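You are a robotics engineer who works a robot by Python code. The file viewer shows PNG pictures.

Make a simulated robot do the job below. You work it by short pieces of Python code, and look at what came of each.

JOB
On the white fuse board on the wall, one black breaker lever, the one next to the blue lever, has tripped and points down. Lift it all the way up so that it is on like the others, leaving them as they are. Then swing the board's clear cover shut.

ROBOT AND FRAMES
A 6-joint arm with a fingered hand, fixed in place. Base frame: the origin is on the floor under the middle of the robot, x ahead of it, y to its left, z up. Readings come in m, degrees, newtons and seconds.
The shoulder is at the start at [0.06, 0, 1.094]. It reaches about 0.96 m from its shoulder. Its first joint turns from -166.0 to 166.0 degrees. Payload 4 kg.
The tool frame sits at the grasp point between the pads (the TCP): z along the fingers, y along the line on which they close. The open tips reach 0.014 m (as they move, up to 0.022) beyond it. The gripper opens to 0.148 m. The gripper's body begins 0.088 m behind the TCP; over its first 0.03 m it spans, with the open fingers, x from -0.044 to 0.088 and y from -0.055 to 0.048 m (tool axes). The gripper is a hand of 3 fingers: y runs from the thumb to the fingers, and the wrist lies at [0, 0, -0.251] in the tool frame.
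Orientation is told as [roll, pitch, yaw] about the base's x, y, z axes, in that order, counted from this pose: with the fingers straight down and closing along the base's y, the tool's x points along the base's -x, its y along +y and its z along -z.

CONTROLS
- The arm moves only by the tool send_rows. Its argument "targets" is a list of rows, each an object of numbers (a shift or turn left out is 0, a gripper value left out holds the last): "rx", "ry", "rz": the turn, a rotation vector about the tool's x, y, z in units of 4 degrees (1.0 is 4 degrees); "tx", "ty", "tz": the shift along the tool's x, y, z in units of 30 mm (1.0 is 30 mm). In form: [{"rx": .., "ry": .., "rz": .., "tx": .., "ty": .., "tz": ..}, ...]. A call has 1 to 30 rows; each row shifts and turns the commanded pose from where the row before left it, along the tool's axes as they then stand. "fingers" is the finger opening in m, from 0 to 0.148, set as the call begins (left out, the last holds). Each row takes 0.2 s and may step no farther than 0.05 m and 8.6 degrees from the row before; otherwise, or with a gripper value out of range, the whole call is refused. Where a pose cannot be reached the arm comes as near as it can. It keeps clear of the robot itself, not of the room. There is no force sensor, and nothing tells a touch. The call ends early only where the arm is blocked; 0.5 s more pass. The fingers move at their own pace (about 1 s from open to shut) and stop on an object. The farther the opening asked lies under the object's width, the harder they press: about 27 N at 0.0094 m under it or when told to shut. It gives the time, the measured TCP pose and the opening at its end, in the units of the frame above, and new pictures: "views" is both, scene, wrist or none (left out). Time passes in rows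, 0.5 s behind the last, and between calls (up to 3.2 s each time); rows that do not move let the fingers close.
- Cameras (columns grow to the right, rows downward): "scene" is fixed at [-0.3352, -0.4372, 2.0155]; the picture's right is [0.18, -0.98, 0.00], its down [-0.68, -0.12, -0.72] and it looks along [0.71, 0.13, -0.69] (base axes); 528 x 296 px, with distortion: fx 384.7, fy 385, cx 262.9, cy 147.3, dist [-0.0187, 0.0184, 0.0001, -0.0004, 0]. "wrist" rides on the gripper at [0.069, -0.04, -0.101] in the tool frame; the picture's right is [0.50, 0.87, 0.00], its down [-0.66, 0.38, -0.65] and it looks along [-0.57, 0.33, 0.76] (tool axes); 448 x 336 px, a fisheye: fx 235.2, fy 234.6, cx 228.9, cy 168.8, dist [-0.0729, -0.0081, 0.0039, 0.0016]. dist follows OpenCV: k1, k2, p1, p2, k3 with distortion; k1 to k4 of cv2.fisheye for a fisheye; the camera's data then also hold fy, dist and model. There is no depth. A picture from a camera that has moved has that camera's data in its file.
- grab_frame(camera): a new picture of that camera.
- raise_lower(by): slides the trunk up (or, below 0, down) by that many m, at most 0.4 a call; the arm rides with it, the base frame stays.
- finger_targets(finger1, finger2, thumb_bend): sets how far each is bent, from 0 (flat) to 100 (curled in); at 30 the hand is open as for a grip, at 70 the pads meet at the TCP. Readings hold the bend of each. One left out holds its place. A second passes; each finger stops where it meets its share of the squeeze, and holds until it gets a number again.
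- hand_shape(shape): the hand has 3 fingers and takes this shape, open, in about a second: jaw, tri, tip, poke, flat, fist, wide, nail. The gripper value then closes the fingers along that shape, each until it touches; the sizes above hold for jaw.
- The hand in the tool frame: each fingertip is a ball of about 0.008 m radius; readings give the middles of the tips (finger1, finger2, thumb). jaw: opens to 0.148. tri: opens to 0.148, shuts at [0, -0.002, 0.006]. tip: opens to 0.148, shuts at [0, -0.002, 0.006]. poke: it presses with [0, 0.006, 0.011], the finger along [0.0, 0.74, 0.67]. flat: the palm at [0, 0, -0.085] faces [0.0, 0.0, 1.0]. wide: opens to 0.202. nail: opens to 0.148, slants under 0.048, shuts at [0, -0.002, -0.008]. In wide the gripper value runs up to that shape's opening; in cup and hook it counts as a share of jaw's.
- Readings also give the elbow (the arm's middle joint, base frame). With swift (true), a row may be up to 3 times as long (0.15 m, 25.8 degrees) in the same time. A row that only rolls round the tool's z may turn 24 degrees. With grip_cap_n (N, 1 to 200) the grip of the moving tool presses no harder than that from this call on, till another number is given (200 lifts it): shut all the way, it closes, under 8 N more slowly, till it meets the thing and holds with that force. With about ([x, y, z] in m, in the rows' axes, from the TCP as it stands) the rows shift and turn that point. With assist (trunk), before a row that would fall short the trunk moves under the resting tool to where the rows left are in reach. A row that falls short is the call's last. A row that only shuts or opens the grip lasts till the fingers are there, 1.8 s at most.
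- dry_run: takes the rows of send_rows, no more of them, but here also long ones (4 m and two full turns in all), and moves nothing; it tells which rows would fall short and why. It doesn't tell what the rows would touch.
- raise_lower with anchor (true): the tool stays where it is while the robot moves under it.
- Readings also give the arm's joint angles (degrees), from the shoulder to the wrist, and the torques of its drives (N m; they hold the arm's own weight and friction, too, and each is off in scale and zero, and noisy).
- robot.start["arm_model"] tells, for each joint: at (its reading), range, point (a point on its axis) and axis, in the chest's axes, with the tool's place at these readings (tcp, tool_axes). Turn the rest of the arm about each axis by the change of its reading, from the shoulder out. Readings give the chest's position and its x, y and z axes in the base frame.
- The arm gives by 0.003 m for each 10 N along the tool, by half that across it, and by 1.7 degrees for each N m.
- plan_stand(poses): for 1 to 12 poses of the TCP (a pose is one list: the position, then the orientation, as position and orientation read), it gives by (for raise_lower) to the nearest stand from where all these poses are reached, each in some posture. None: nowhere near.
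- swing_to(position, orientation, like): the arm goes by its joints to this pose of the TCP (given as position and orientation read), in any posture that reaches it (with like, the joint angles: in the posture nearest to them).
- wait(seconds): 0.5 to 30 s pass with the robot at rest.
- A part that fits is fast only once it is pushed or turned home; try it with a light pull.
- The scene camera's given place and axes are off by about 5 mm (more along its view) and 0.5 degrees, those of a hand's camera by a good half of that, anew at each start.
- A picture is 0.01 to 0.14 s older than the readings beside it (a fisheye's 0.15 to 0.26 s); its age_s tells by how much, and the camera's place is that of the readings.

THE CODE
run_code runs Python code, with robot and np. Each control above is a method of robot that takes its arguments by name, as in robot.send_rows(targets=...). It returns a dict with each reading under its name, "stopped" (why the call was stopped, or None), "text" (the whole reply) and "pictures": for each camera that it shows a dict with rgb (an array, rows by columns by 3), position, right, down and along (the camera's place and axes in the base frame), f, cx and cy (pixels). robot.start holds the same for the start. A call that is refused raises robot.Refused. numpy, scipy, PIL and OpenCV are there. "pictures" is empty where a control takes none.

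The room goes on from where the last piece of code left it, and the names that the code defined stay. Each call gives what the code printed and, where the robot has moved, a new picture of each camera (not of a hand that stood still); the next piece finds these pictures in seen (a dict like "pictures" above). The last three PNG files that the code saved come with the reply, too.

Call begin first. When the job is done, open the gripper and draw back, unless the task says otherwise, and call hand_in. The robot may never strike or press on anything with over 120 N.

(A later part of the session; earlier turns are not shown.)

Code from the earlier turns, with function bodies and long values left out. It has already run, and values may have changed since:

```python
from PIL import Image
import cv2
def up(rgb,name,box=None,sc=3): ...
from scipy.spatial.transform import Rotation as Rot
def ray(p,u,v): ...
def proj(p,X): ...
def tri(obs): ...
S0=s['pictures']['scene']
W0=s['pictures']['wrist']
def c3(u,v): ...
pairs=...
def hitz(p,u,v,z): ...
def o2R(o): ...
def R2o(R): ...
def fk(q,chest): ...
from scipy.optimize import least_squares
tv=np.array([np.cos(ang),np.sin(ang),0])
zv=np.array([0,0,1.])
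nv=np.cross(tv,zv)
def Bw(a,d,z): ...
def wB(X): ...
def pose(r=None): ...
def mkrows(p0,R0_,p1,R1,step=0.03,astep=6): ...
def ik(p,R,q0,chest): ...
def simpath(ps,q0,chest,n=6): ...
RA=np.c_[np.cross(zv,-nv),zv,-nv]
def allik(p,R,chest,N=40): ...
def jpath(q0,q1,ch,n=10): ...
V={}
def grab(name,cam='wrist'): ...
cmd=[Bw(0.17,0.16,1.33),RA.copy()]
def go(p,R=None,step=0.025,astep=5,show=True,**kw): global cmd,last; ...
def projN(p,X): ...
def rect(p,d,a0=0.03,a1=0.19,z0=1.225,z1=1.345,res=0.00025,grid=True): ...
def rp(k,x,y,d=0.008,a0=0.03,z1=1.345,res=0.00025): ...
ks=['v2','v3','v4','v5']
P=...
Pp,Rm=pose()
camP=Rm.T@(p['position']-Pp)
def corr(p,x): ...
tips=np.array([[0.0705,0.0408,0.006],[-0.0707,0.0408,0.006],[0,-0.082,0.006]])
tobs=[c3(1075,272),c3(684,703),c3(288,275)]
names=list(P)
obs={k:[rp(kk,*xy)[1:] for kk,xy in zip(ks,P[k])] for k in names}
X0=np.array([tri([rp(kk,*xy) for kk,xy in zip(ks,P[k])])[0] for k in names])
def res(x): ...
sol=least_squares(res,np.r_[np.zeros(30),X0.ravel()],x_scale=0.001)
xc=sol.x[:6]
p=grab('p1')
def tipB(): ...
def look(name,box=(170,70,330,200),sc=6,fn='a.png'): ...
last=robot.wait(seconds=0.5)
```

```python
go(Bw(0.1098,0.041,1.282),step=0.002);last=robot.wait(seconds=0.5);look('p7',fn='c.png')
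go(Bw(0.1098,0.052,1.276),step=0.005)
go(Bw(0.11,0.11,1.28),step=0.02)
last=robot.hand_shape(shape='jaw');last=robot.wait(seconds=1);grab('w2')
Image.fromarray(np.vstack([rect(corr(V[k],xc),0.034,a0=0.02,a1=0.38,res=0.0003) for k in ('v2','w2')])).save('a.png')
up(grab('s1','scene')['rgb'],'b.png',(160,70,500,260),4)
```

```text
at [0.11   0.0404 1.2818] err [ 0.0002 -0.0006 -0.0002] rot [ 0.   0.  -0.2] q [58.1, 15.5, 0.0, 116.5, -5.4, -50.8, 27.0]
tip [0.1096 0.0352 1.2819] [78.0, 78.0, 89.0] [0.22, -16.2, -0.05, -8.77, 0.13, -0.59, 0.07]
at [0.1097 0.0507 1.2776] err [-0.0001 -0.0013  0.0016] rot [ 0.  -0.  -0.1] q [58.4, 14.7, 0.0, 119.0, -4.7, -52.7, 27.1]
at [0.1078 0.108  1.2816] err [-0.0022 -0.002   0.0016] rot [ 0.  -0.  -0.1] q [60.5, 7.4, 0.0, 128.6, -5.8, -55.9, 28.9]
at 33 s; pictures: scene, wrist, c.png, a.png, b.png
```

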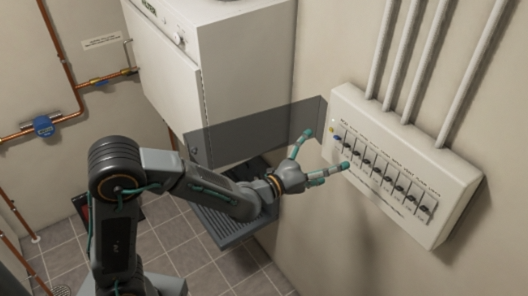

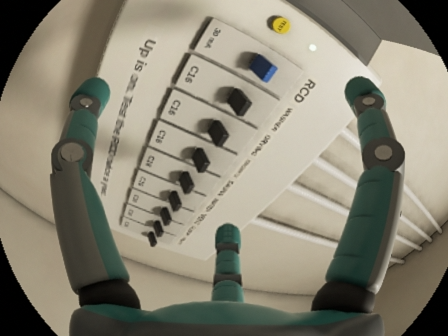

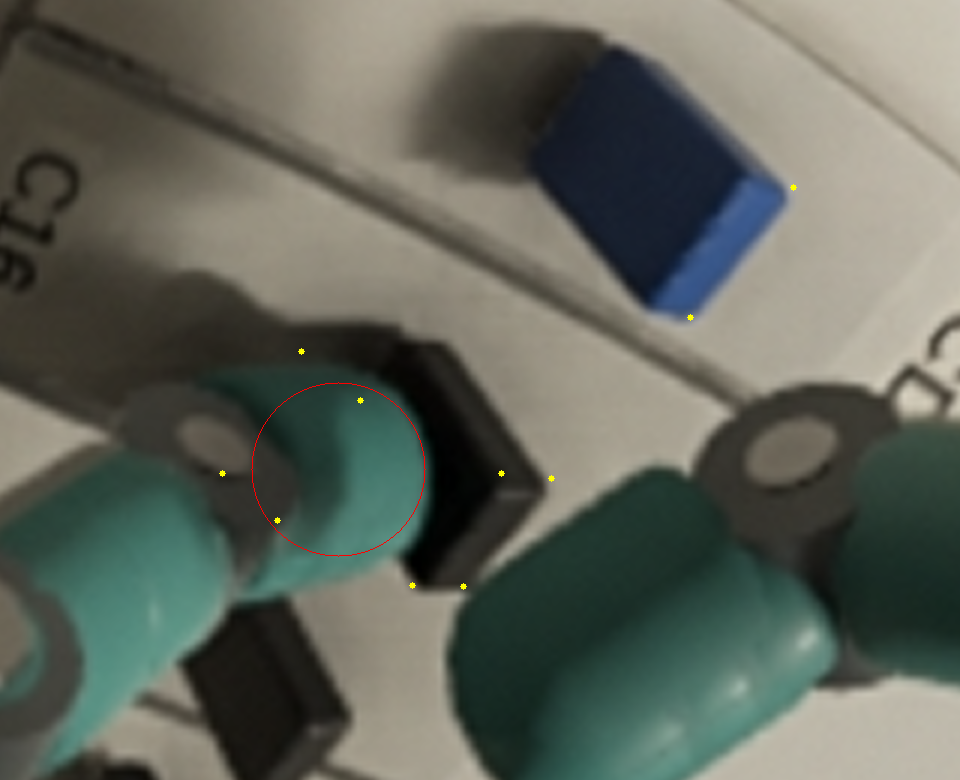

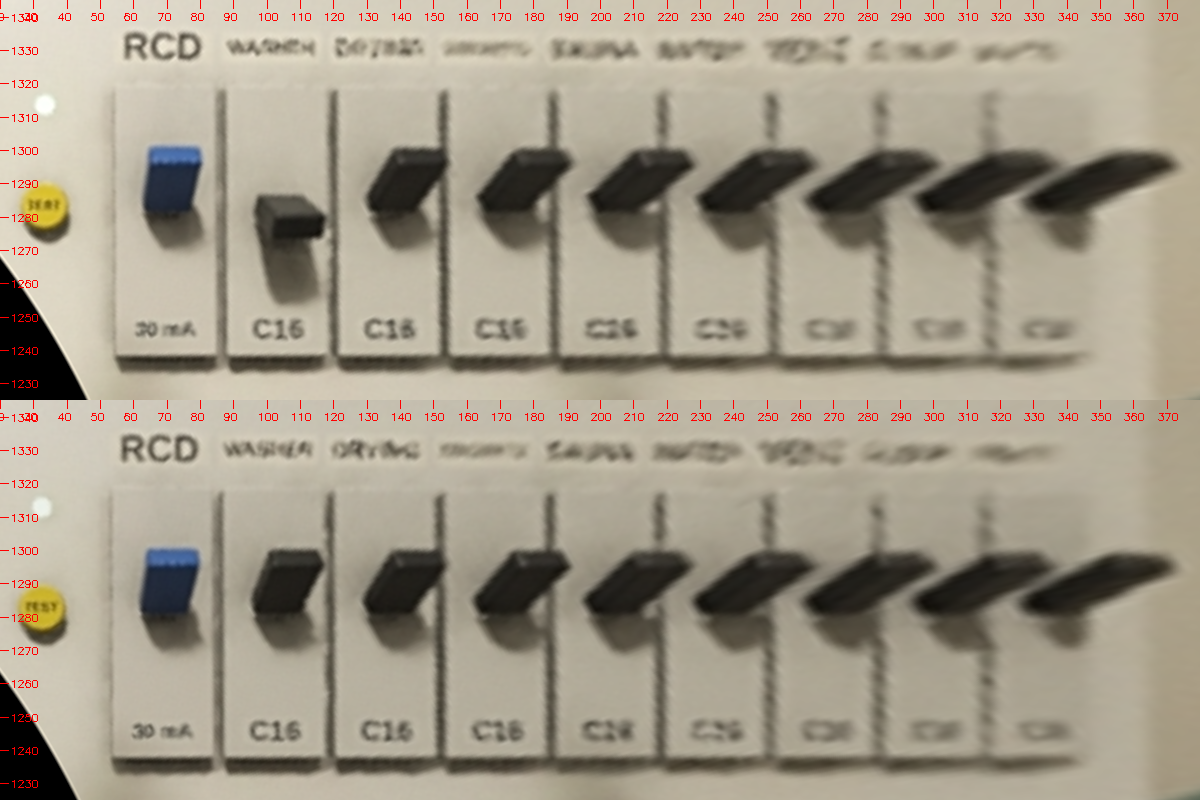

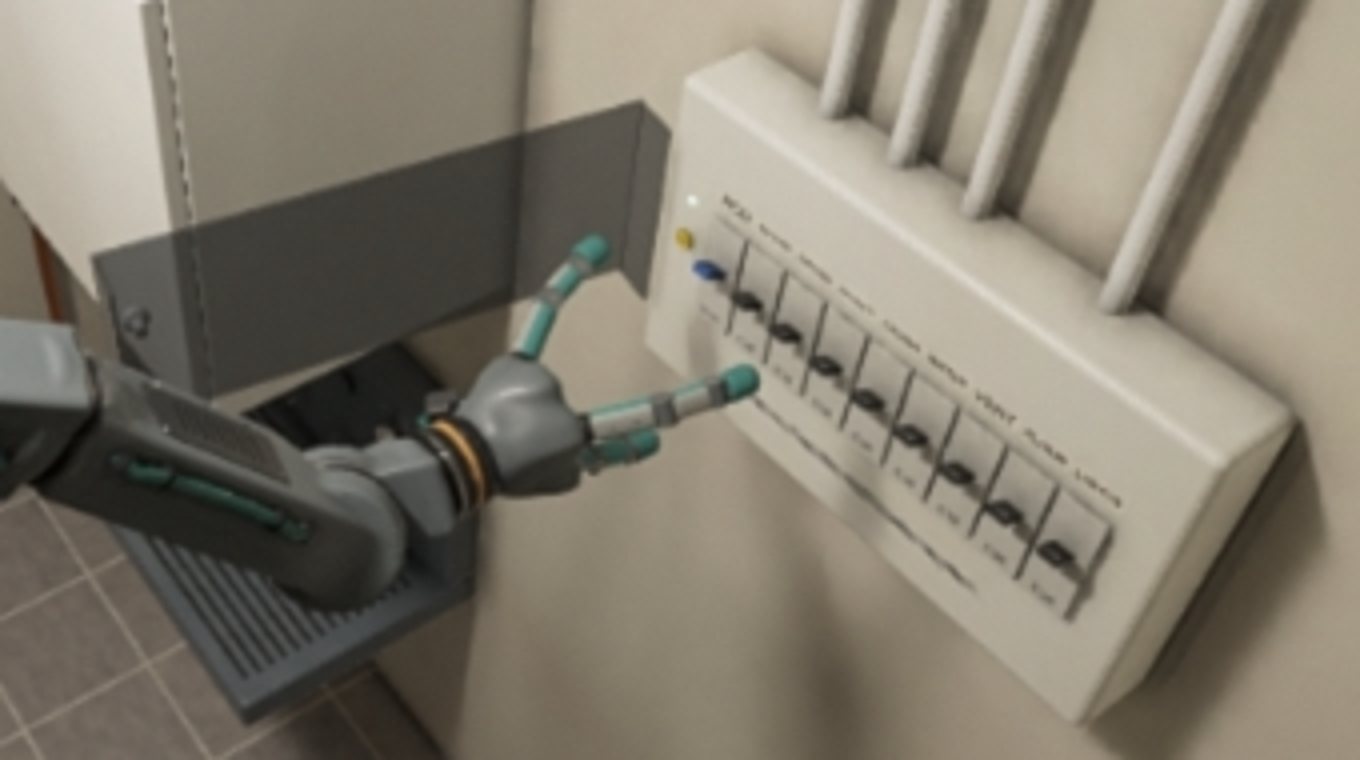

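```python
S1=V['s1']
def s4(u,v): return (160+(u+.5)/4-.5,70+(v+.5)/4-.5)
for k,(a,b) in pairs.items():
    X,e=tri([(S0,*c3(*a)),(corr(W0,xc),*c3(*b))]);print(k,wB(X),e)
print('--')
for k,o in {'covcorner':[(S1,*s4(641,101)),(corr(W0,xc),*c3(150,748)),(corr(V['v3'],xc),*c3(1172,232)),(corr(V['v5'],xc),*c3(1262,210)),(corr(V['p1'],xc),*c3(1224,201))],
 'hingeTop':[(S1,*s4(669,129)),(corr(W0,xc),*c3(114,712)),(corr(V['v5'],xc),*c3(1212,298)),(corr(V['p1'],xc),*c3(1185,280))],
 'freeTop':[(S1,*s4(93,257)),(corr(W0,xc),*c3(850,795))],
 'boardTL':[(S1,*s4(687,80)),(corr(W0,xc),*c3(92,765)),(corr(V['v5'],xc),*c3(1236,345)),(corr(V['p1'],xc),*c3(1210,322)),(corr(V['v1'],xc),*c3(1074,20))],
 }.items():
    X,e=tri(o);print(k,wB(X),e)
print('room corner',wB(hitz(S0,*c3(62,722),0)))
def RR(yaw,pitch):
    y_,p_=np.radians([yaw,pitch]);z=np.cos(p_)*(-nv*np.cos(y_)+tv*np.sin(y_))-np.sin(p_)*zv;y=tv*np.cos(y_)+nv*np.sin(y_)
    return np.c_[np.cross(y,z),y,z]
ch=np.array(last['chest position'])
ps=[(cmd[0],cmd[1]),(Bw(0.15,0.16,1.42),RR(0,20)),(Bw(0.1,0.36,1.44),RR(0,50)),(Bw(-0.1,0.42,1.42),RR(0,50)),(Bw(-0.1,0.38,1.33),RR(0,50)),(Bw(0.1,0.38,1.33),RR(0,45)),(Bw(0.28,0.28,1.33),RR(0,30)),(Bw(0.38,0.07,1.33),RR(0,20))]
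simpath(ps,last['joint angles'],ch,3)
```

```text
blue [0.0623 0.0192 1.2837] [0.0026, 0.0026]
yellow [0.0207 0.0001 1.2739] [0.0032, 0.0032]
led [ 0.0207 -0.0025  1.309 ] [0.0014, 0.0014]
trip [0.1018 0.0175 1.2702] [0.0002, 0.0002]
n2 [0.1399 0.0157 1.2807] [0.0019, 0.0019]
n3 [0.1798 0.019  1.2838] [0.0037, 0.0037]
boardTL [-0.0061 -0.0053  1.397 ] [0.0011, 0.0011]
knob [-0.1154  0.3789  1.2851] [0.003, 0.003]
covTophinge [-0.0462 -0.0077  1.3553] [0.0001, 0.0001]
covfreeTop [-0.1106  0.401   1.3605] [0.0031, 0.0031]
covfreeBot [-0.0988  0.4042  1.2106] [0.003, 0.003]
boilerbot [-0.1114  0.3307  1.1561] [0.0031, 0.0031]
--
covcorner [-0.0286  0.0167  1.3702] [0.0058, 0.0075, 0.0022, 0.0009, 0.0006]
hingeTop [0.0063 0.0215 1.37  ] [0.0055, 0.0064, 0.0014, 0.0021]
freeTop [-0.1106  0.4012  1.3603] [0.0028, 0.0028]
boardTL [0.0049 0.0094 1.4064] [0.0046, 0.0073, 0.0022, 0.0013, 0.0015]
room corner [-1.2909  1.1275  0.    ]
[ 61.  -1.   0. 123. -18. -32.  60.] 0.0 tcp [0.123 0.127 1.327] wr [0.107 0.375 1.354] el [0.03  0.649 1.488]
[ 64.  -5.   0. 113. -74. -17. 138.] 0.0 tcp [0.137 0.143 1.373] wr [0.121 0.386 1.432] el [0.021 0.679 1.489]
[  70.   -6.    0.  100. -118.  -33.  220.] 0.0 tcp [0.15 0.16 1.42] wr [0.15  0.396 1.506] el [0.021 0.681 1.489]
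[  71.  -12.    0.   97. -134.  -50.  244.] 0.0 tcp [0.133 0.227 1.427] wr [0.133 0.444 1.552] el [0.002 0.721 1.486]
[  71.  -17.    0.   92. -138.  -70.  259.] 0.0 tcp [0.117 0.293 1.433] wr [0.117 0.485 1.594] el [-0.013  0.748  1.481]
[  72.  -20.    0.   87. -136.  -91.  272.] 0.0 tcp [0.1  0.36 1.44] wr [0.1   0.521 1.632] el [-0.022  0.766  1.477]
[  50.  -25.    0.   91. -151.  -88.  291.] 0.0 tcp [0.033 0.38  1.433] wr [0.033 0.541 1.625] el [0.01  0.811 1.466]
[  21.  -27.    0.   94. -169.  -91.  320.] 0.0 tcp [-0.033  0.4    1.427] wr [-0.033  0.561  1.619] el [0.081 0.808 1.462]
[  -6.  -24.    0.   93. -179. -100.  348.] 0.0 tcp [-0.1   0.42  1.42] wr [-0.1    0.581  1.612] el [0.117 0.757 1.469]
[  -2.  -24.    0.  100. -182.  -92.  344.] 0.0 tcp [-0.1    0.407  1.39 ] wr [-0.1    0.568  1.582] el [0.115 0.766 1.468]
[   1.  -24.    0.  106. -184.  -83.  341.] 0.0 tcp [-0.1    0.393  1.36 ] wr [-0.1    0.554  1.552] el [0.111 0.771 1.467]
[   4.  -24.    0.  111. -187.  -75.  338.] 0.0 tcp [-0.1   0.38  1.33] wr [-0.1    0.541  1.522] el [0.104 0.774 1.468]
[  23.  -30.    0.  115. -179.  -67.  315.] 0.0 tcp [-0.033  0.38   1.33 ] wr [-0.033  0.547  1.517] el [0.084 0.831 1.453]
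[  51.  -33.    0.  117. -159.  -61.  280.] 0.0 tcp [0.033 0.38  1.33 ] wr [0.033 0.552 1.512] el [0.004 0.858 1.446]
[  78.  -30.    0.  117. -135.  -66.  247.] 0.0 tcp [0.1  0.38 1.33] wr [0.1   0.557 1.507] el [-0.068  0.817  1.453]
[  90.  -23.    0.  116. -121.  -64.  228.] 0.0 tcp [0.16  0.347 1.33 ] wr [0.16  0.539 1.491] el [-0.06   0.762  1.471]
[  96.  -14.    0.  113. -111.  -62.  214.] 0.0 tcp [0.22  0.313 1.33 ] wr [0.22  0.519 1.474] el [-0.024  0.716  1.484]
[ 100.   -5.    0.  108. -101.  -62.  203.] 0.0 tcp [0.28 0.28 1.33] wr [0.28  0.497 1.455] el [0.025 0.677 1.489]
[ 95.   5.   0.  99. -98. -56. 200.] 0.0 tcp [0.313 0.21  1.33 ] wr [0.313 0.434 1.442] el [0.075 0.635 1.483]
[ 92.  15.   0.  88. -96. -53. 198.] 0.0 tcp [0.347 0.14  1.33 ] wr [0.347 0.37  1.429] el [0.12  0.585 1.464]
[ 89.  26.   0.  74. -96. -51. 200.] 0.0 tcp [0.38 0.07 1.33] wr [0.38  0.306 1.416] el [0.163 0.532 1.432]
at 33 s; pictures: none, as the robot has not moved
```

```python
qa,e=ik(Bw(0.17,0.16,1.33),RA,last['joint angles'],ch)
qb,e=ik(Bw(0.1,0.36,1.44),RR(0,50),[72,-20,0,87,-10,91,38],ch);print(qb,e)
jpath(qa,qb,ch)
ps=[(Bw(0.1,0.36,1.44),RR(0,50)),(Bw(-0.1,0.44,1.44),RR(0,50)),(Bw(-0.1,0.38,1.33),RR(0,50)),(Bw(0.1,0.38,1.33),RR(0,45)),(Bw(0.28,0.28,1.33),RR(0,30)),(Bw(0.38,0.07,1.33),RR(0,20))]
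simpath(ps,qb,ch,3)
```

```text
[ 71.7303 -19.6349   0.      86.8968  -9.921   91.1667  37.9853] 7.544617068829975e-10
[ 74.  -0.   0. 127. -29. -53.  47.] tcp [0.17 0.16 1.33] palm [0.17 0.26 1.33] cam [0.101 0.261 1.29 ] wr [0.17  0.411 1.33 ]
[ 74.  -2.   0. 123. -27. -39.  46.] tcp [0.211 0.162 1.347] palm [0.194 0.26  1.352] cam [0.123 0.251 1.319] wr [0.17  0.409 1.36 ]
[ 74.  -4.   0. 119. -25. -24.  45.] tcp [0.244 0.172 1.362] palm [0.213 0.267 1.374] cam [0.14  0.248 1.348] wr [0.168 0.409 1.391]
[ 73.  -6.   0. 115. -23. -10.  44.] tcp [0.266 0.189 1.374] palm [0.225 0.278 1.393] cam [0.153 0.25  1.376] wr [0.164 0.413 1.423]
[ 73.  -8.   0. 111. -21.   5.  43.] tcp [0.277 0.21  1.382] palm [0.23  0.293 1.411] cam [0.159 0.258 1.403] wr [0.159 0.419 1.455]
[ 73. -10.   0. 107. -19.  19.  42.] tcp [0.275 0.233 1.389] palm [0.227 0.311 1.428] cam [0.159 0.269 1.43 ] wr [0.153 0.429 1.486]
[ 73. -12.   0. 103. -17.  33.  42.] tcp [0.262 0.257 1.394] palm [0.215 0.331 1.443] cam [0.152 0.284 1.456] wr [0.145 0.441 1.518]
[ 72. -14.   0.  99. -16.  48.  41.] tcp [0.236 0.281 1.4  ] palm [0.196 0.351 1.459] cam [0.138 0.301 1.481] wr [0.136 0.457 1.548]
[ 72. -16.   0.  95. -14.  62.  40.] tcp [0.199 0.305 1.409] palm [0.169 0.373 1.476] cam [0.117 0.321 1.507] wr [0.125 0.475 1.578]
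[ 72. -18.   0.  91. -12.  77.  39.] tcp [0.153 0.331 1.422] palm [0.137 0.397 1.495] cam [0.091 0.345 1.534] wr [0.113 0.497 1.606]
[ 72. -20.   0.  87. -10.  91.  38.] tcp [0.1  0.36 1.44] palm [0.1   0.424 1.517] cam [0.06  0.372 1.562] wr [0.1   0.521 1.632]
[ 51. -25.   0.  90. -23.  90.  59.] 0.0 tcp [0.033 0.387 1.44 ] wr [0.033 0.548 1.632] el [0.009 0.813 1.465]
[ 18. -27.   0.  91. -46.  96.  86.] 0.0 tcp [-0.033  0.413  1.44 ] wr [-0.033  0.574  1.632] el [0.088 0.808 1.461]
[-12. -24.   0.  89. -68. 109. 105.] 0.0 tcp [-0.1   0.44  1.44] wr [-0.1    0.601  1.632] el [0.126 0.747 1.469]
[ -6. -25.   0.  97. -60.  97. 109.] 0.0 tcp [-0.1    0.42   1.403] wr [-0.1    0.581  1.595] el [0.123 0.761 1.467]
[ -0. -25.   0. 105. -54.  86. 113.] 0.0 tcp [-0.1    0.4    1.367] wr [-0.1    0.561  1.559] el [0.115 0.771 1.466]
[  4. -24.   0. 111. -49.  75. 116.] 0.0 tcp [-0.1   0.38  1.33] wr [-0.1    0.541  1.522] el [0.104 0.774 1.468]
[ 23. -30.   0. 115. -36.  67.  99.] 0.0 tcp [-0.033  0.38   1.33 ] wr [-0.033  0.547  1.517] el [0.084 0.831 1.453]
[ 51. -33.   0. 117. -12.  61.  67.] 0.0 tcp [0.033 0.38  1.33 ] wr [0.033 0.552 1.512] el [0.005 0.858 1.446]
[ 78. -30.   0. 117.   9.  66.  31.] 0.0 tcp [0.1  0.38 1.33] wr [0.1   0.557 1.507] el [-0.067  0.817  1.453]
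[ 90. -23.   0. 116.  24.  64.  13.] 0.0 tcp [0.16  0.347 1.33 ] wr [0.16  0.539 1.491] el [-0.06   0.762  1.471]
[ 96. -14.   0. 113.  36.  62.  -0.] 0.0 tcp [0.22  0.313 1.33 ] wr [0.22  0.519 1.474] el [-0.024  0.716  1.484]
[100.  -5.   0. 108.  45.  62. -11.] 0.0 tcp [0.28 0.28 1.33] wr [0.28  0.497 1.455] el [0.025 0.677 1.489]
[ 95.   5.   0.  99.  52.  56. -10.] 0.0 tcp [0.313 0.21  1.33 ] wr [0.313 0.434 1.443] el [0.075 0.634 1.483]
[92. 15.  0. 88. 56. 52. -9.] 0.0 tcp [0.347 0.14  1.33 ] wr [0.347 0.37  1.429] el [0.12  0.585 1.464]
[89. 26.  0. 74. 58. 51. -6.] 0.0 tcp [0.38 0.07 1.33] wr [0.38  0.306 1.416] el [0.163 0.532 1.432]
at 33 s; pictures: none, as the robot has not moved
```

```python
for k,uv in {'shelf':(1290,200),'shelf2':(1335,290),'panel':(1272,622),'basecorner':(695,82),'drain':(1013,352)}.items():
    o,d=ray(W0,*c3(*uv));ob=wB(o);db=wB(o+d)-ob
    print(k,[(ob+db*(dd-ob[1])/db[1]).round(2) for dd in (0.85,0.95,1.1)],(ob+db*(0-ob[2])/db[2]).round(2))
go(Bw(0.17,0.16,1.33))
last=robot.swing_to(position=[float(x) for x in Bw(0.1,0.36,1.44)],orientation=[float(x) for x in R2o(RR(0,50))],like=[float(x) for x in qb]);print(last['text'])
cmd=[Bw(0.1,0.36,1.44),RR(0,50)]
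last=robot.wait(seconds=0.5)
up(grab('c1')['rgb'],'a.png');up(grab('s2','scene')['rgb'],'b.png')
```

```text
shelf [array([0.04, 0.85, 1.1 ]), array([0.01, 0.95, 1.01]), array([-0.04,  1.1 ,  0.88])] [-0.35  2.12  0.  ]
shelf2 [array([-0.01,  0.85,  1.17]), array([-0.05,  0.95,  1.09]), array([-0.11,  1.1 ,  0.99])] [-0.67  2.46  0.  ]
panel [array([-0.33,  0.85,  1.22]), array([-0.45,  0.95,  1.15]), array([-0.62,  1.1 ,  1.06])] [-2.61  2.84  0.  ]
basecorner [array([ 2.91,  0.85, 32.37]), array([ 3.52,  0.95, 39.29]), array([ 4.44,  1.1 , 49.67])] [0.04 0.38 0.  ]
drain [array([-0.5 ,  0.85,  0.41]), array([-0.65,  0.95,  0.17]), array([-0.88,  1.1 , -0.19])] [-0.76  1.02  0.  ]
at [0.1681 0.1608 1.3286] err [-0.0019  0.0008 -0.0014] rot [ 0.1  0.2 -0.3] q [74.0, -0.4, 0.0, 127.4, -28.4, -53.1, 46.4]
time: 37.6
position: [0.2284, -0.2822, 1.4396]
orientation: [0.3, 40.2, 134.7]
width: 0.1468
shape: jaw
bend: [30.0, 30.0, 30.0]
fingertips: [[0.0707, 0.0417, 0.0059], [-0.0713, 0.0406, 0.0058], [0.0002, -0.082, 0.0068]]
joint angles: [71.5, -19.8, 0.0, 87.0, -10.1, 90.8, 38.4]
joint torques: [0.59, -1.92, -0.11, -7.78, 0.26, -0.22, 0.02]
elbow: [0.0288, 0.0897, 1.4759]
trunk travel left (down, up): [-0.525, 0.065]
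chest position: [-0.0005, 0.0002, 1.0957]
chest axes: [[1.0, 0.0, 0.0002], [0.0, 1.0, -0.0001], [-0.0002, 0.0001, 1.0]]
at 38 s; pictures: scene, wrist, a.png, b.png
```

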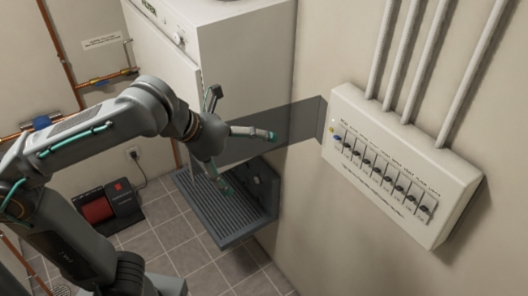

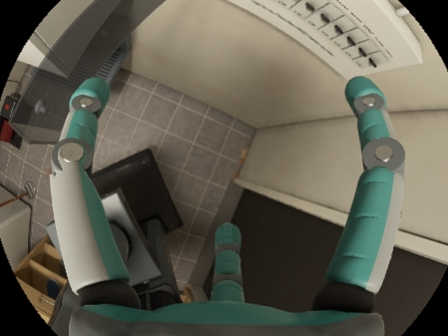

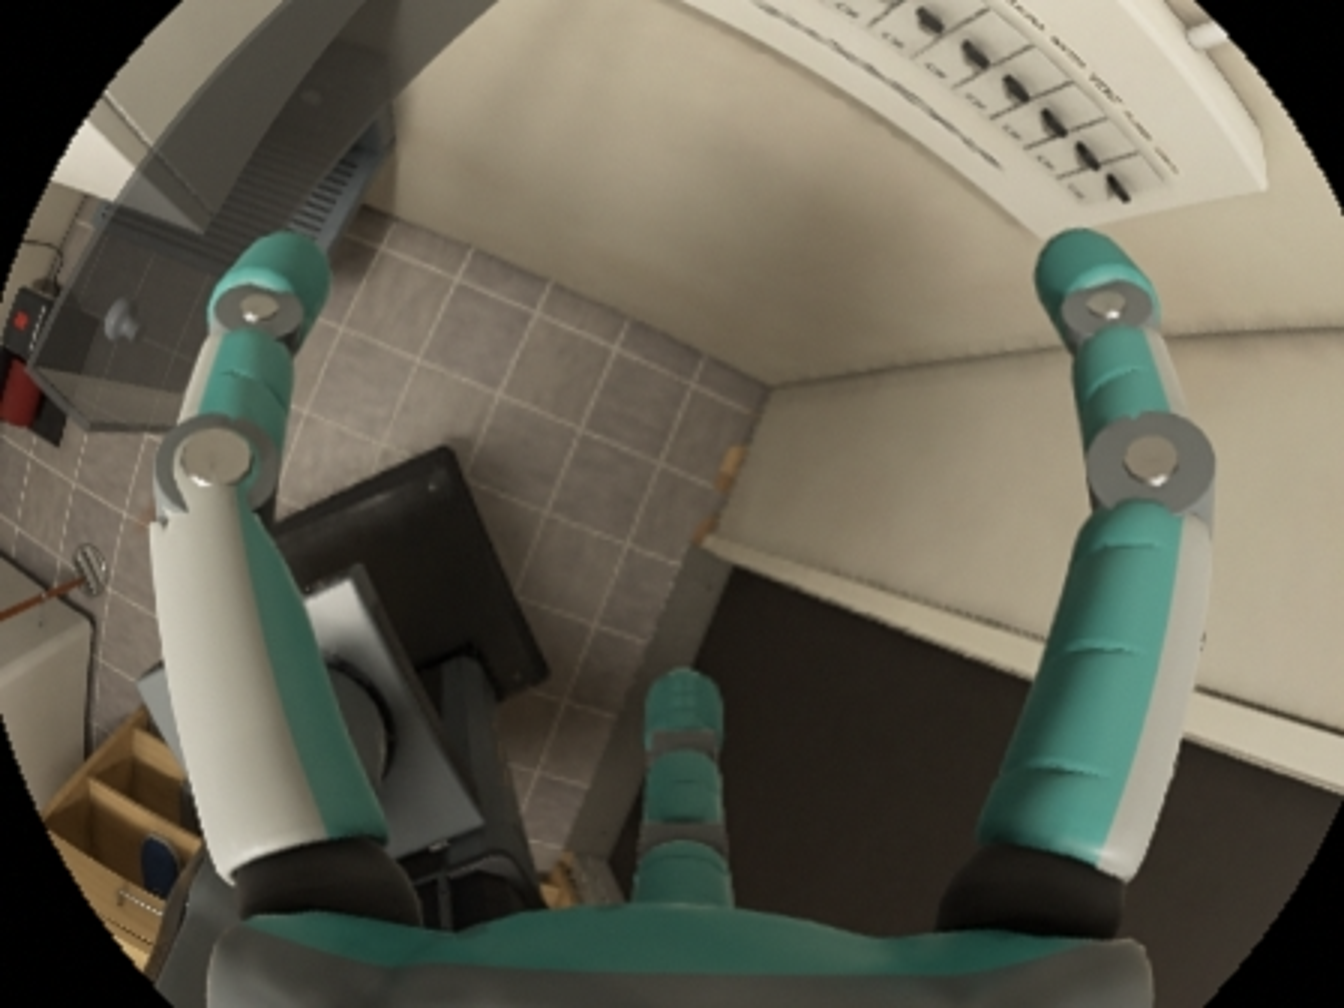

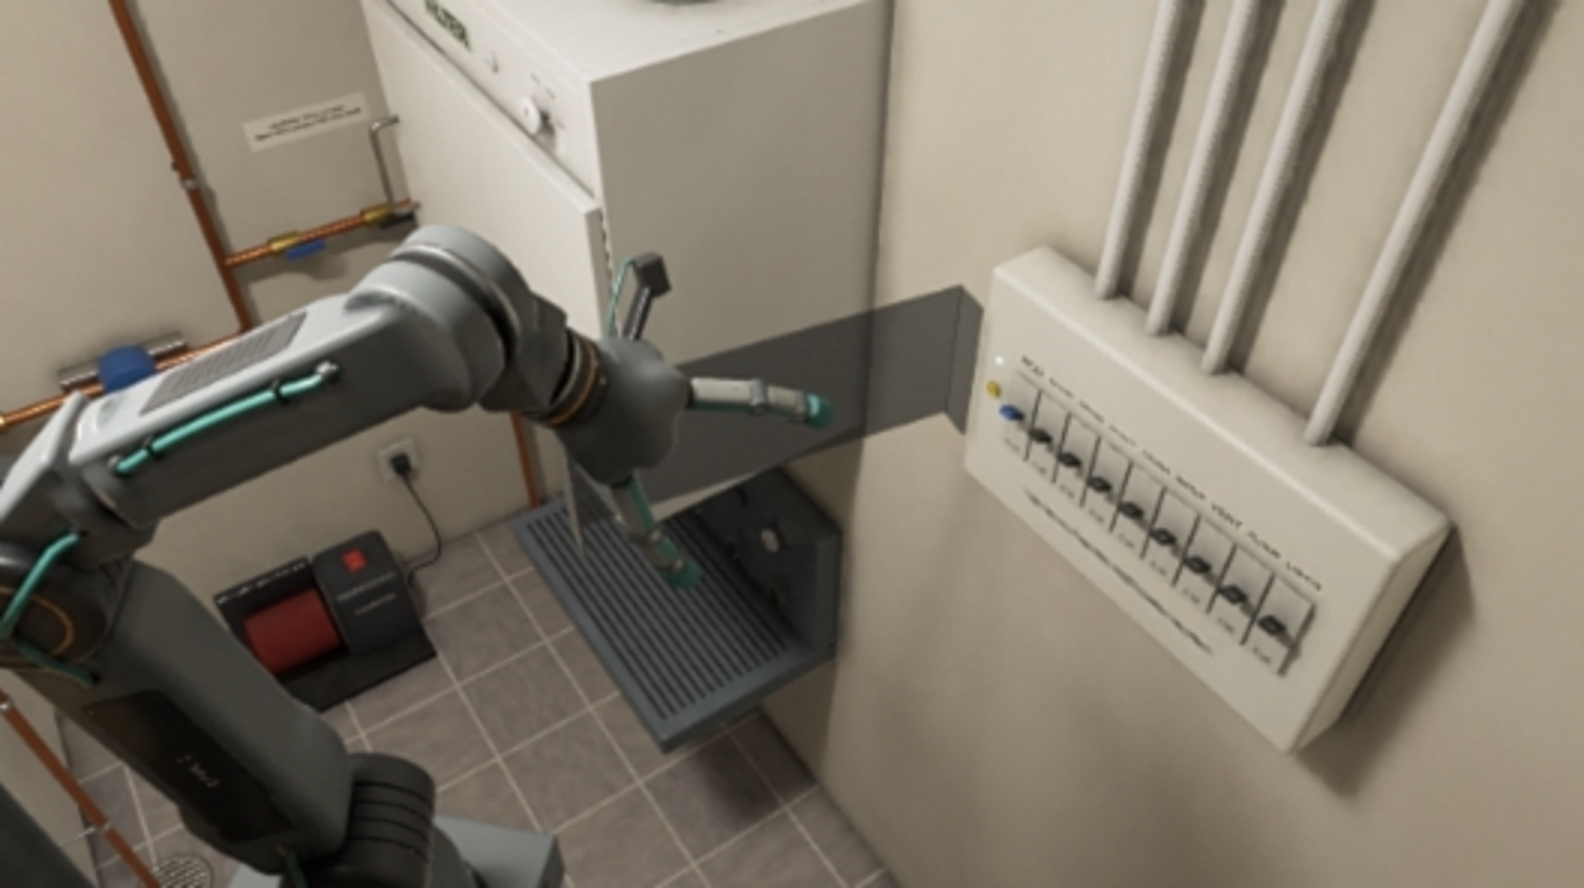

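```python
last=robot.finger_targets(finger1=100,finger2=100,thumb_bend=50);last=robot.wait(seconds=1);print(last['bend'],last['fingertips'])
go(Bw(0.0,0.41,1.44));last=robot.wait(seconds=0.5);up(grab('c2')['rgb'],'a.png')
go(Bw(-0.08,0.43,1.44));last=robot.wait(seconds=0.5);up(grab('c3')['rgb'],'b.png');up(grab('s3','scene')['rgb'],'c.png');print(last['text'])
```

```text
[75.0, 75.0, 51.0] [[0.0055, -0.0036, -0.004], [-0.0051, -0.0043, -0.0033], [-0.0001, -0.0446, 0.0064]]
at [0.0744 0.3741 1.4403] err [ 0.0744 -0.0359  0.0003] rot [-0.24  0.2  -0.08] q [65.0, -22.7, 0.0, 88.9, -14.0, 90.1, 44.8]
at [0.0742 0.3751 1.4395] err [ 0.1542 -0.0549 -0.0005] rot [-0.24  0.2  -0.08] q [64.7, -22.8, 0.0, 89.0, -14.2, 90.1, 45.2]
time: 43.4
position: [0.2364, -0.2536, 1.4395]
orientation: [0.3, 40.2, 134.8]
width: 0.0162
shape: fingers
bend: [76.0, 76.0, 42.0]
fingertips: [[0.0048, -0.0047, -0.0069], [-0.0048, -0.0058, -0.0063], [-0.0002, -0.0351, 0.0003]]
joint angles: [64.7, -22.8, 0.0, 89.0, -14.2, 90.1, 45.1]
joint torques: [0.15, -0.02, -0.01, -8.18, 0.16, -0.31, 0.04]
elbow: [0.0084, 0.1042, 1.4711]
trunk travel left (down, up): [-0.525, 0.065]
chest position: [-0.0005, 0.0002, 1.0957]
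chest axes: [[1.0, 0.0, 0.0003], [0.0, 1.0, -0.0002], [-0.0003, 0.0002, 1.0]]
at 43 s; pictures: scene, wrist, a.png, b.png, c.png
```

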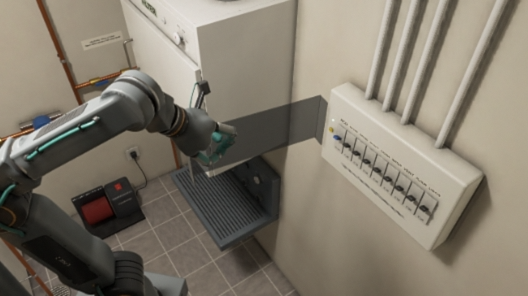

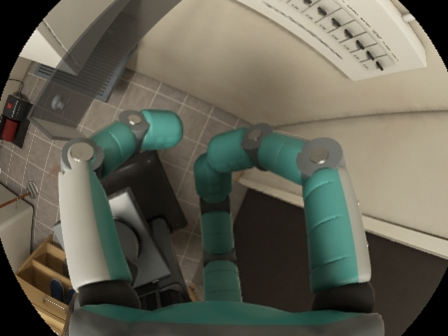

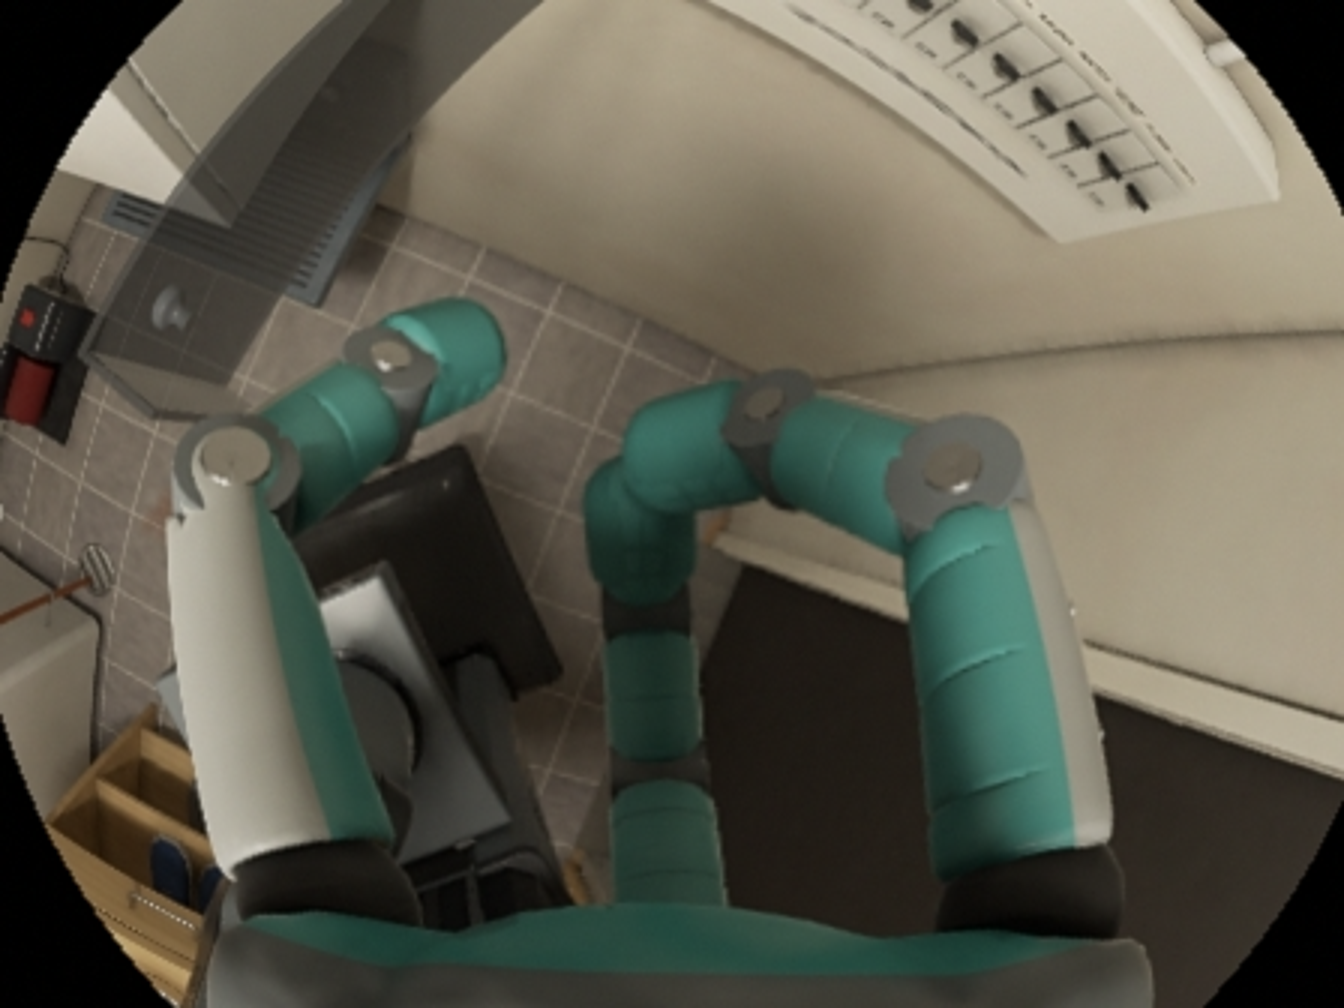

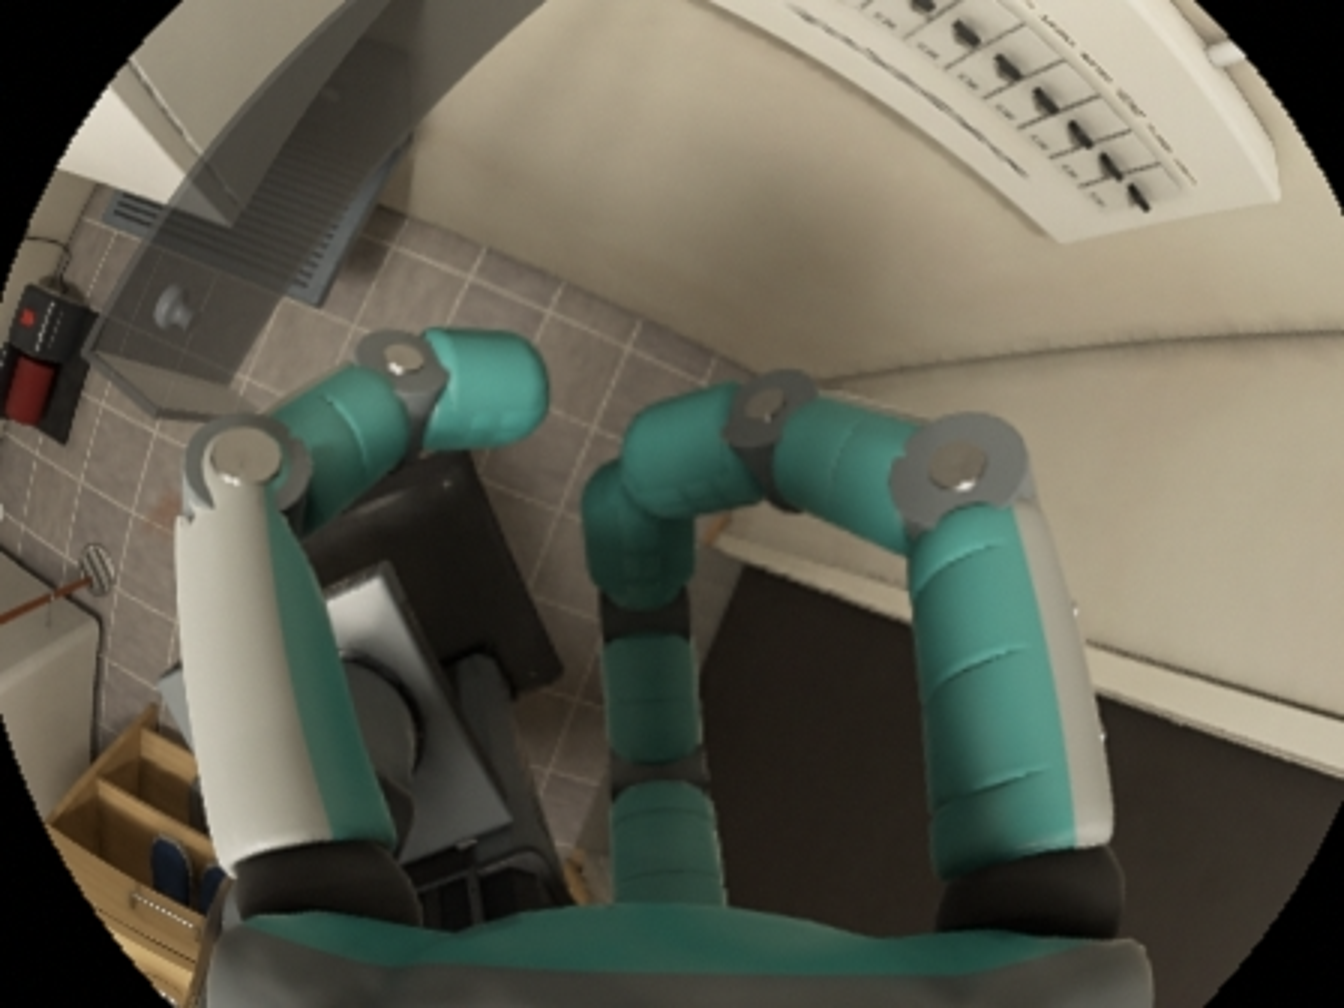

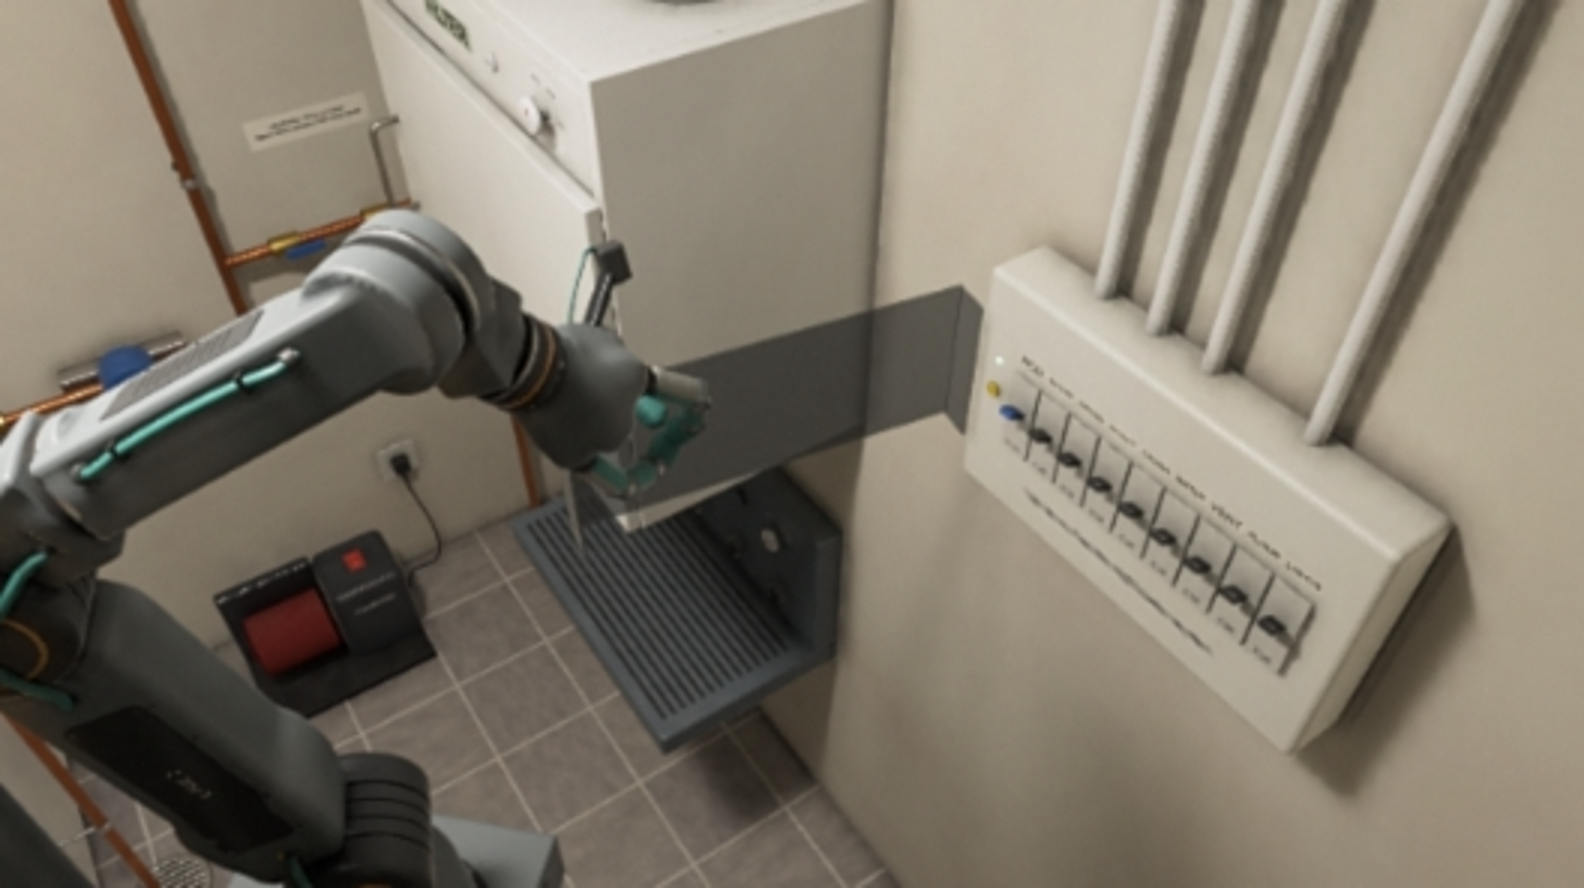

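```python
last=robot.hand_shape(shape='jaw')
cmd=list(pose())
print(robot.dry_run(targets=mkrows(cmd[0],cmd[1],Bw(-0.08,0.43,1.44),RR(0,50),0.025))['text'])
def go(p,R=None,step=0.025,astep=5,show=True,tol=0.008,**kw):
    global last,cmd
    R=cmd[1] if R is None else R
    rows=mkrows(cmd[0],cmd[1],np.array(p),R,step,astep)
    for i in range(0,len(rows),30):
        last=robot.send_rows(targets=rows[i:i+30],**kw)
        if last['stopped']: break
    P,Rm=pose()
    if last['stopped'] or np.linalg.norm(P-p)>tol:
        print('STOPPED/short',last['stopped'],wB(P));cmd=[P,Rm];raise RuntimeError(last['text'])
    cmd=[np.array(p),R]
    if show: print('at',wB(P),'err',wB(P)-wB(p),'rot',np.degrees(Rot.from_matrix(R.T@Rm).as_rotvec()).round(2),'q',last['joint angles'])
    return last
c1=corr(V['c1'],xc);c2=corr(V['c2'],xc);w0=corr(W0,xc)
for k,o in {'freeTop':[(c1,*c3(27,366)),(c2,*c3(80,352)),(w0,*c3(850,795))],'freeTopRet':[(c1,*c3(88,430)),(c2,*c3(155,418)),(w0,*c3(872,757))],'knob':[(c1,*c3(117,320)),(c2,*c3(166,308)),(w0,*c3(787,673))],
 'freeBot':[(c2,*c3(226,385)),(w0,*c3(812,537))],'boilerdoorbot':[(c1,*c3(200,236)),(c2,*c3(230,226)),(w0,*c3(687,514))],'toolbox':[(c1,*c3(90,778)),(c2,*c3(98,778))],
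 'boardTR':[(c1,*c3(1267,187)),(c2,*c3(1279,197)),(corr(V['v1'],xc),*c3(594,644))]}.items():
    X,e=tri(o);print(k,wB(X),e)
```

```text
would fall short: row 1, 2, 3, 4, 5, 6, 7 (row 1: the arm would meet the robot's body; short by 0.024 m and 0.0 degrees; another posture of the arm reaches the last pose; with assist the robot looks for a place from which the rows are in reach)
fingertips at the last pose, as now bent (base frame): [[0.322, -0.175, 1.481], [0.247, -0.099, 1.391], [0.371, -0.051, 1.437]]
freeTop [-0.0954  0.4053  1.3653] [0.0015, 0.0022, 0.0019]
freeTopRet [-0.0514  0.4129  1.3711] [0.0019, 0.0015, 0.0006]
knob [-0.1094  0.3814  1.2863] [0.0016, 0.0014, 0.0003]
freeBot [-0.0927  0.404   1.2125] [0.0008, 0.0008]
boilerdoorbot [-0.2415  0.2929  0.9973] [0.0014, 0.0035, 0.0026]
toolbox [-0.5793  1.4234  0.2535] [0.0017, 0.0017]
boardTR [0.4149 0.0068 1.4083] [0.0019, 0.0009, 0.0014]
at 44 s; pictures: scene, wrist
```

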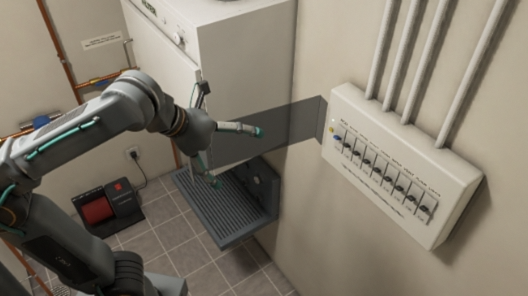

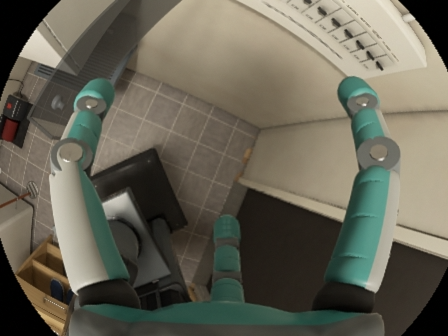

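```python
S3=V['s3']
X,e=tri([(S3,*c3(627,531)),(c1,*c3(200,236)),(c2,*c3(230,226)),(w0,*c3(687,514))]);print('boiler door corner',wB(X),e)
def hit(p,u,v,ax,val):
    o,d=ray(p,u,v);ob=wB(o);db=wB(o+d)-ob;return ob+db*(val-ob[ax])/db[ax]
print('boiler side at wall',hit(S3,*c3(884,100),1,-0.06),hit(S3,*c3(870,300),1,-0.06))
print('boiler top corner',hit(S3,*c3(592,80),0,-0.235),'door top',hit(S3,*c3(585,212),0,-0.235))
ch=np.array(last['chest position'])
ps=[tuple(cmd),(Bw(0.05,0.36,1.44),RR(0,85)),(Bw(-0.07,0.36,1.44),RR(-10,85)),(Bw(-0.07,0.36,1.33),RR(-10,85)),(Bw(0.1,0.35,1.33),RR(15,85)),(Bw(0.28,0.25,1.33),RR(45,85))]
simpath(ps,last['joint angles'],ch,3)
```

```text
boiler door corner [-0.2303  0.2961  1.0182] [0.0047, 0.0015, 0.0033, 0.0059]
boiler side at wall [-0.2459 -0.06    1.4496] [-0.2496 -0.06    1.1919]
boiler top corner [-0.235   0.2674  1.5674] door top [-0.235   0.2904  1.4467]
[ 58. -15.   0.  78. -29. 109.  43.] 0.0 tcp [0.066 0.37  1.44 ] wr [0.066 0.489 1.66 ] el [0.007 0.743 1.483]
[ 54.  -6.   0.  65. -45. 131.  35.] 0.0 tcp [0.058 0.365 1.44 ] wr [0.058 0.437 1.68 ] el [0.021 0.684 1.489]
[ 51.   4.   0.  52. -79. 169.   6.] 0.0 tcp [0.05 0.36 1.44] wr [0.05  0.382 1.69 ] el [0.027 0.618 1.484]
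[ 43.   3.   0.  53. -79. 169.  10.] 0.0 tcp [0.01 0.36 1.44] wr [0.011 0.382 1.69 ] el [0.019 0.619 1.484]
[ 36.   4.   0.  52. -80. 170.  13.] 0.0 tcp [-0.03  0.36  1.44] wr [-0.027  0.382  1.69 ] el [0.011 0.615 1.483]
[ 29.   6.   0.  50. -84. 174.  12.] 0.0 tcp [-0.07  0.36  1.44] wr [-0.066  0.381  1.69 ] el [0.    0.607 1.481]
[ 29.   1.   0.  64. -57. 143.  40.] 0.0 tcp [-0.07   0.36   1.403] wr [-0.066  0.381  1.653] el [0.009 0.637 1.486]
[ 29.  -2.   0.  75. -46. 128.  50.] 0.0 tcp [-0.07   0.36   1.367] wr [-0.066  0.381  1.616] el [0.015 0.657 1.488]
[ 29.  -4.   0.  84. -40. 117.  57.] 0.0 tcp [-0.07  0.36  1.33] wr [-0.066  0.381  1.58 ] el [0.018 0.67  1.489]
[ 39.  -5.   0.  85. -39. 117.  56.] 0.0 tcp [-0.013  0.357  1.33 ] wr [-0.013  0.378  1.58 ] el [0.021 0.677 1.489]
[ 49.  -5.   0.  85. -39. 117.  54.] 0.0 tcp [0.043 0.353 1.33 ] wr [0.041 0.375 1.58 ] el [0.022 0.675 1.489]
[ 59.  -3.   0.  83. -39. 117.  53.] 0.0 tcp [0.1  0.35 1.33] wr [0.094 0.371 1.58 ] el [0.025 0.664 1.488]
[ 66.   4.   0.  74. -40. 118.  54.] 0.0 tcp [0.16  0.317 1.33 ] wr [0.151 0.336 1.58 ] el [0.045 0.616 1.483]
[ 71.  14.   0.  62. -43. 123.  56.] 0.0 tcp [0.22  0.283 1.33 ] wr [0.208 0.301 1.58 ] el [0.078 0.564 1.467]
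[ 76.  26.   0.  43. -52. 135.  54.] 0.0 tcp [0.28 0.25 1.33] wr [0.265 0.265 1.58 ] el [0.124 0.505 1.432]
at 44 s; pictures: none, as the robot has not moved
```

```python
H=np.array([0.009,0.013])
def covP(phi,rho,off,z):
    f=np.radians(phi);q=H+rho*np.array([np.cos(f),np.sin(f)])+(0.046+off)*np.array([-np.sin(f),np.cos(f)]);return Bw(q[0],q[1],z)
TH=np.array([0,-0.082,0.006])
def st1(phi,gap=0.0,z=1.335,rho=0.32):
    u=(98.5-phi)/43.5;R=RR(5-30*u,75-15*u);return (covP(phi,rho,0.009+gap,z)-R@TH,R)
def rowsfor(ps,step=0.025,astep=5):
    rows=[]
    for a,b in zip(ps[:-1],ps[1:]): rows+=mkrows(a[0],a[1],b[0],b[1],step,astep)
    return rows
ps=[tuple(cmd),(Bw(0.07,0.31,1.42),RR(0,65)),st1(98.5,0.025,1.41),st1(98.5,0.025)]+[st1(f) for f in (98.5,88,77,66,55)]+[st1(55,0.02),st1(55,0.02,1.41)]
simpath(ps,last['joint angles'],ch,1)
rows=rowsfor(ps,0.045,8);print(len(rows));print(robot.dry_run(targets=rows)['text'])
```

```text
[ 56.  -6.   0.  72. -30. 108.  46.] 0.0 tcp [0.07 0.31 1.42] wr [0.07  0.416 1.647] el [0.021 0.683 1.489]
[ 33.  -1.   0.  65. -50. 127.  61.] 0.0 tcp [-0.036  0.326  1.416] wr [-0.042  0.391  1.658] el [0.015 0.649 1.488]
[ 33.  -6.   0.  86. -37. 104.  74.] 0.0 tcp [-0.036  0.326  1.341] wr [-0.042  0.391  1.583] el [0.022 0.684 1.489]
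[ 38.  -7.   0.  87. -36. 104.  70.] 0.0 tcp [-0.011  0.33   1.341] wr [-0.017  0.395  1.583] el [0.023 0.692 1.489]
[ 52. -10.   0.  90. -27.  98.  52.] 0.0 tcp [0.047 0.333 1.341] wr [0.05  0.413 1.578] el [0.018 0.712 1.487]
[ 67.  -9.   0.  90. -17.  95.  30.] 0.0 tcp [0.109 0.325 1.341] wr [0.125 0.42  1.572] el [0.013 0.701 1.488]
[79. -3.  0. 85. -9. 97.  9.] 0.0 tcp [0.168 0.306 1.34 ] wr [0.201 0.411 1.565] el [0.032 0.664 1.488]
[ 86.   7.   0.  76.  -5. 102.  -7.] 0.0 tcp [0.223 0.275 1.34 ] wr [0.276 0.388 1.557] el [0.076 0.618 1.48 ]
[ 86.   4.   0.  80.  -4. 101.  -7.] 0.0 tcp [0.207 0.286 1.34 ] wr [0.26  0.4   1.557] el [0.062 0.632 1.484]
[ 86.   8.   0.  59. -14. 122. -10.] 0.0 tcp [0.207 0.286 1.415] wr [0.26  0.4   1.632] el [0.083 0.608 1.477]
19
every row is in reach
fingertips at the last pose, as now bent (base frame): [[0.254, -0.469, 1.444], [0.14, -0.427, 1.374], [0.239, -0.334, 1.409]]
at 44 s; pictures: scene, wrist
```

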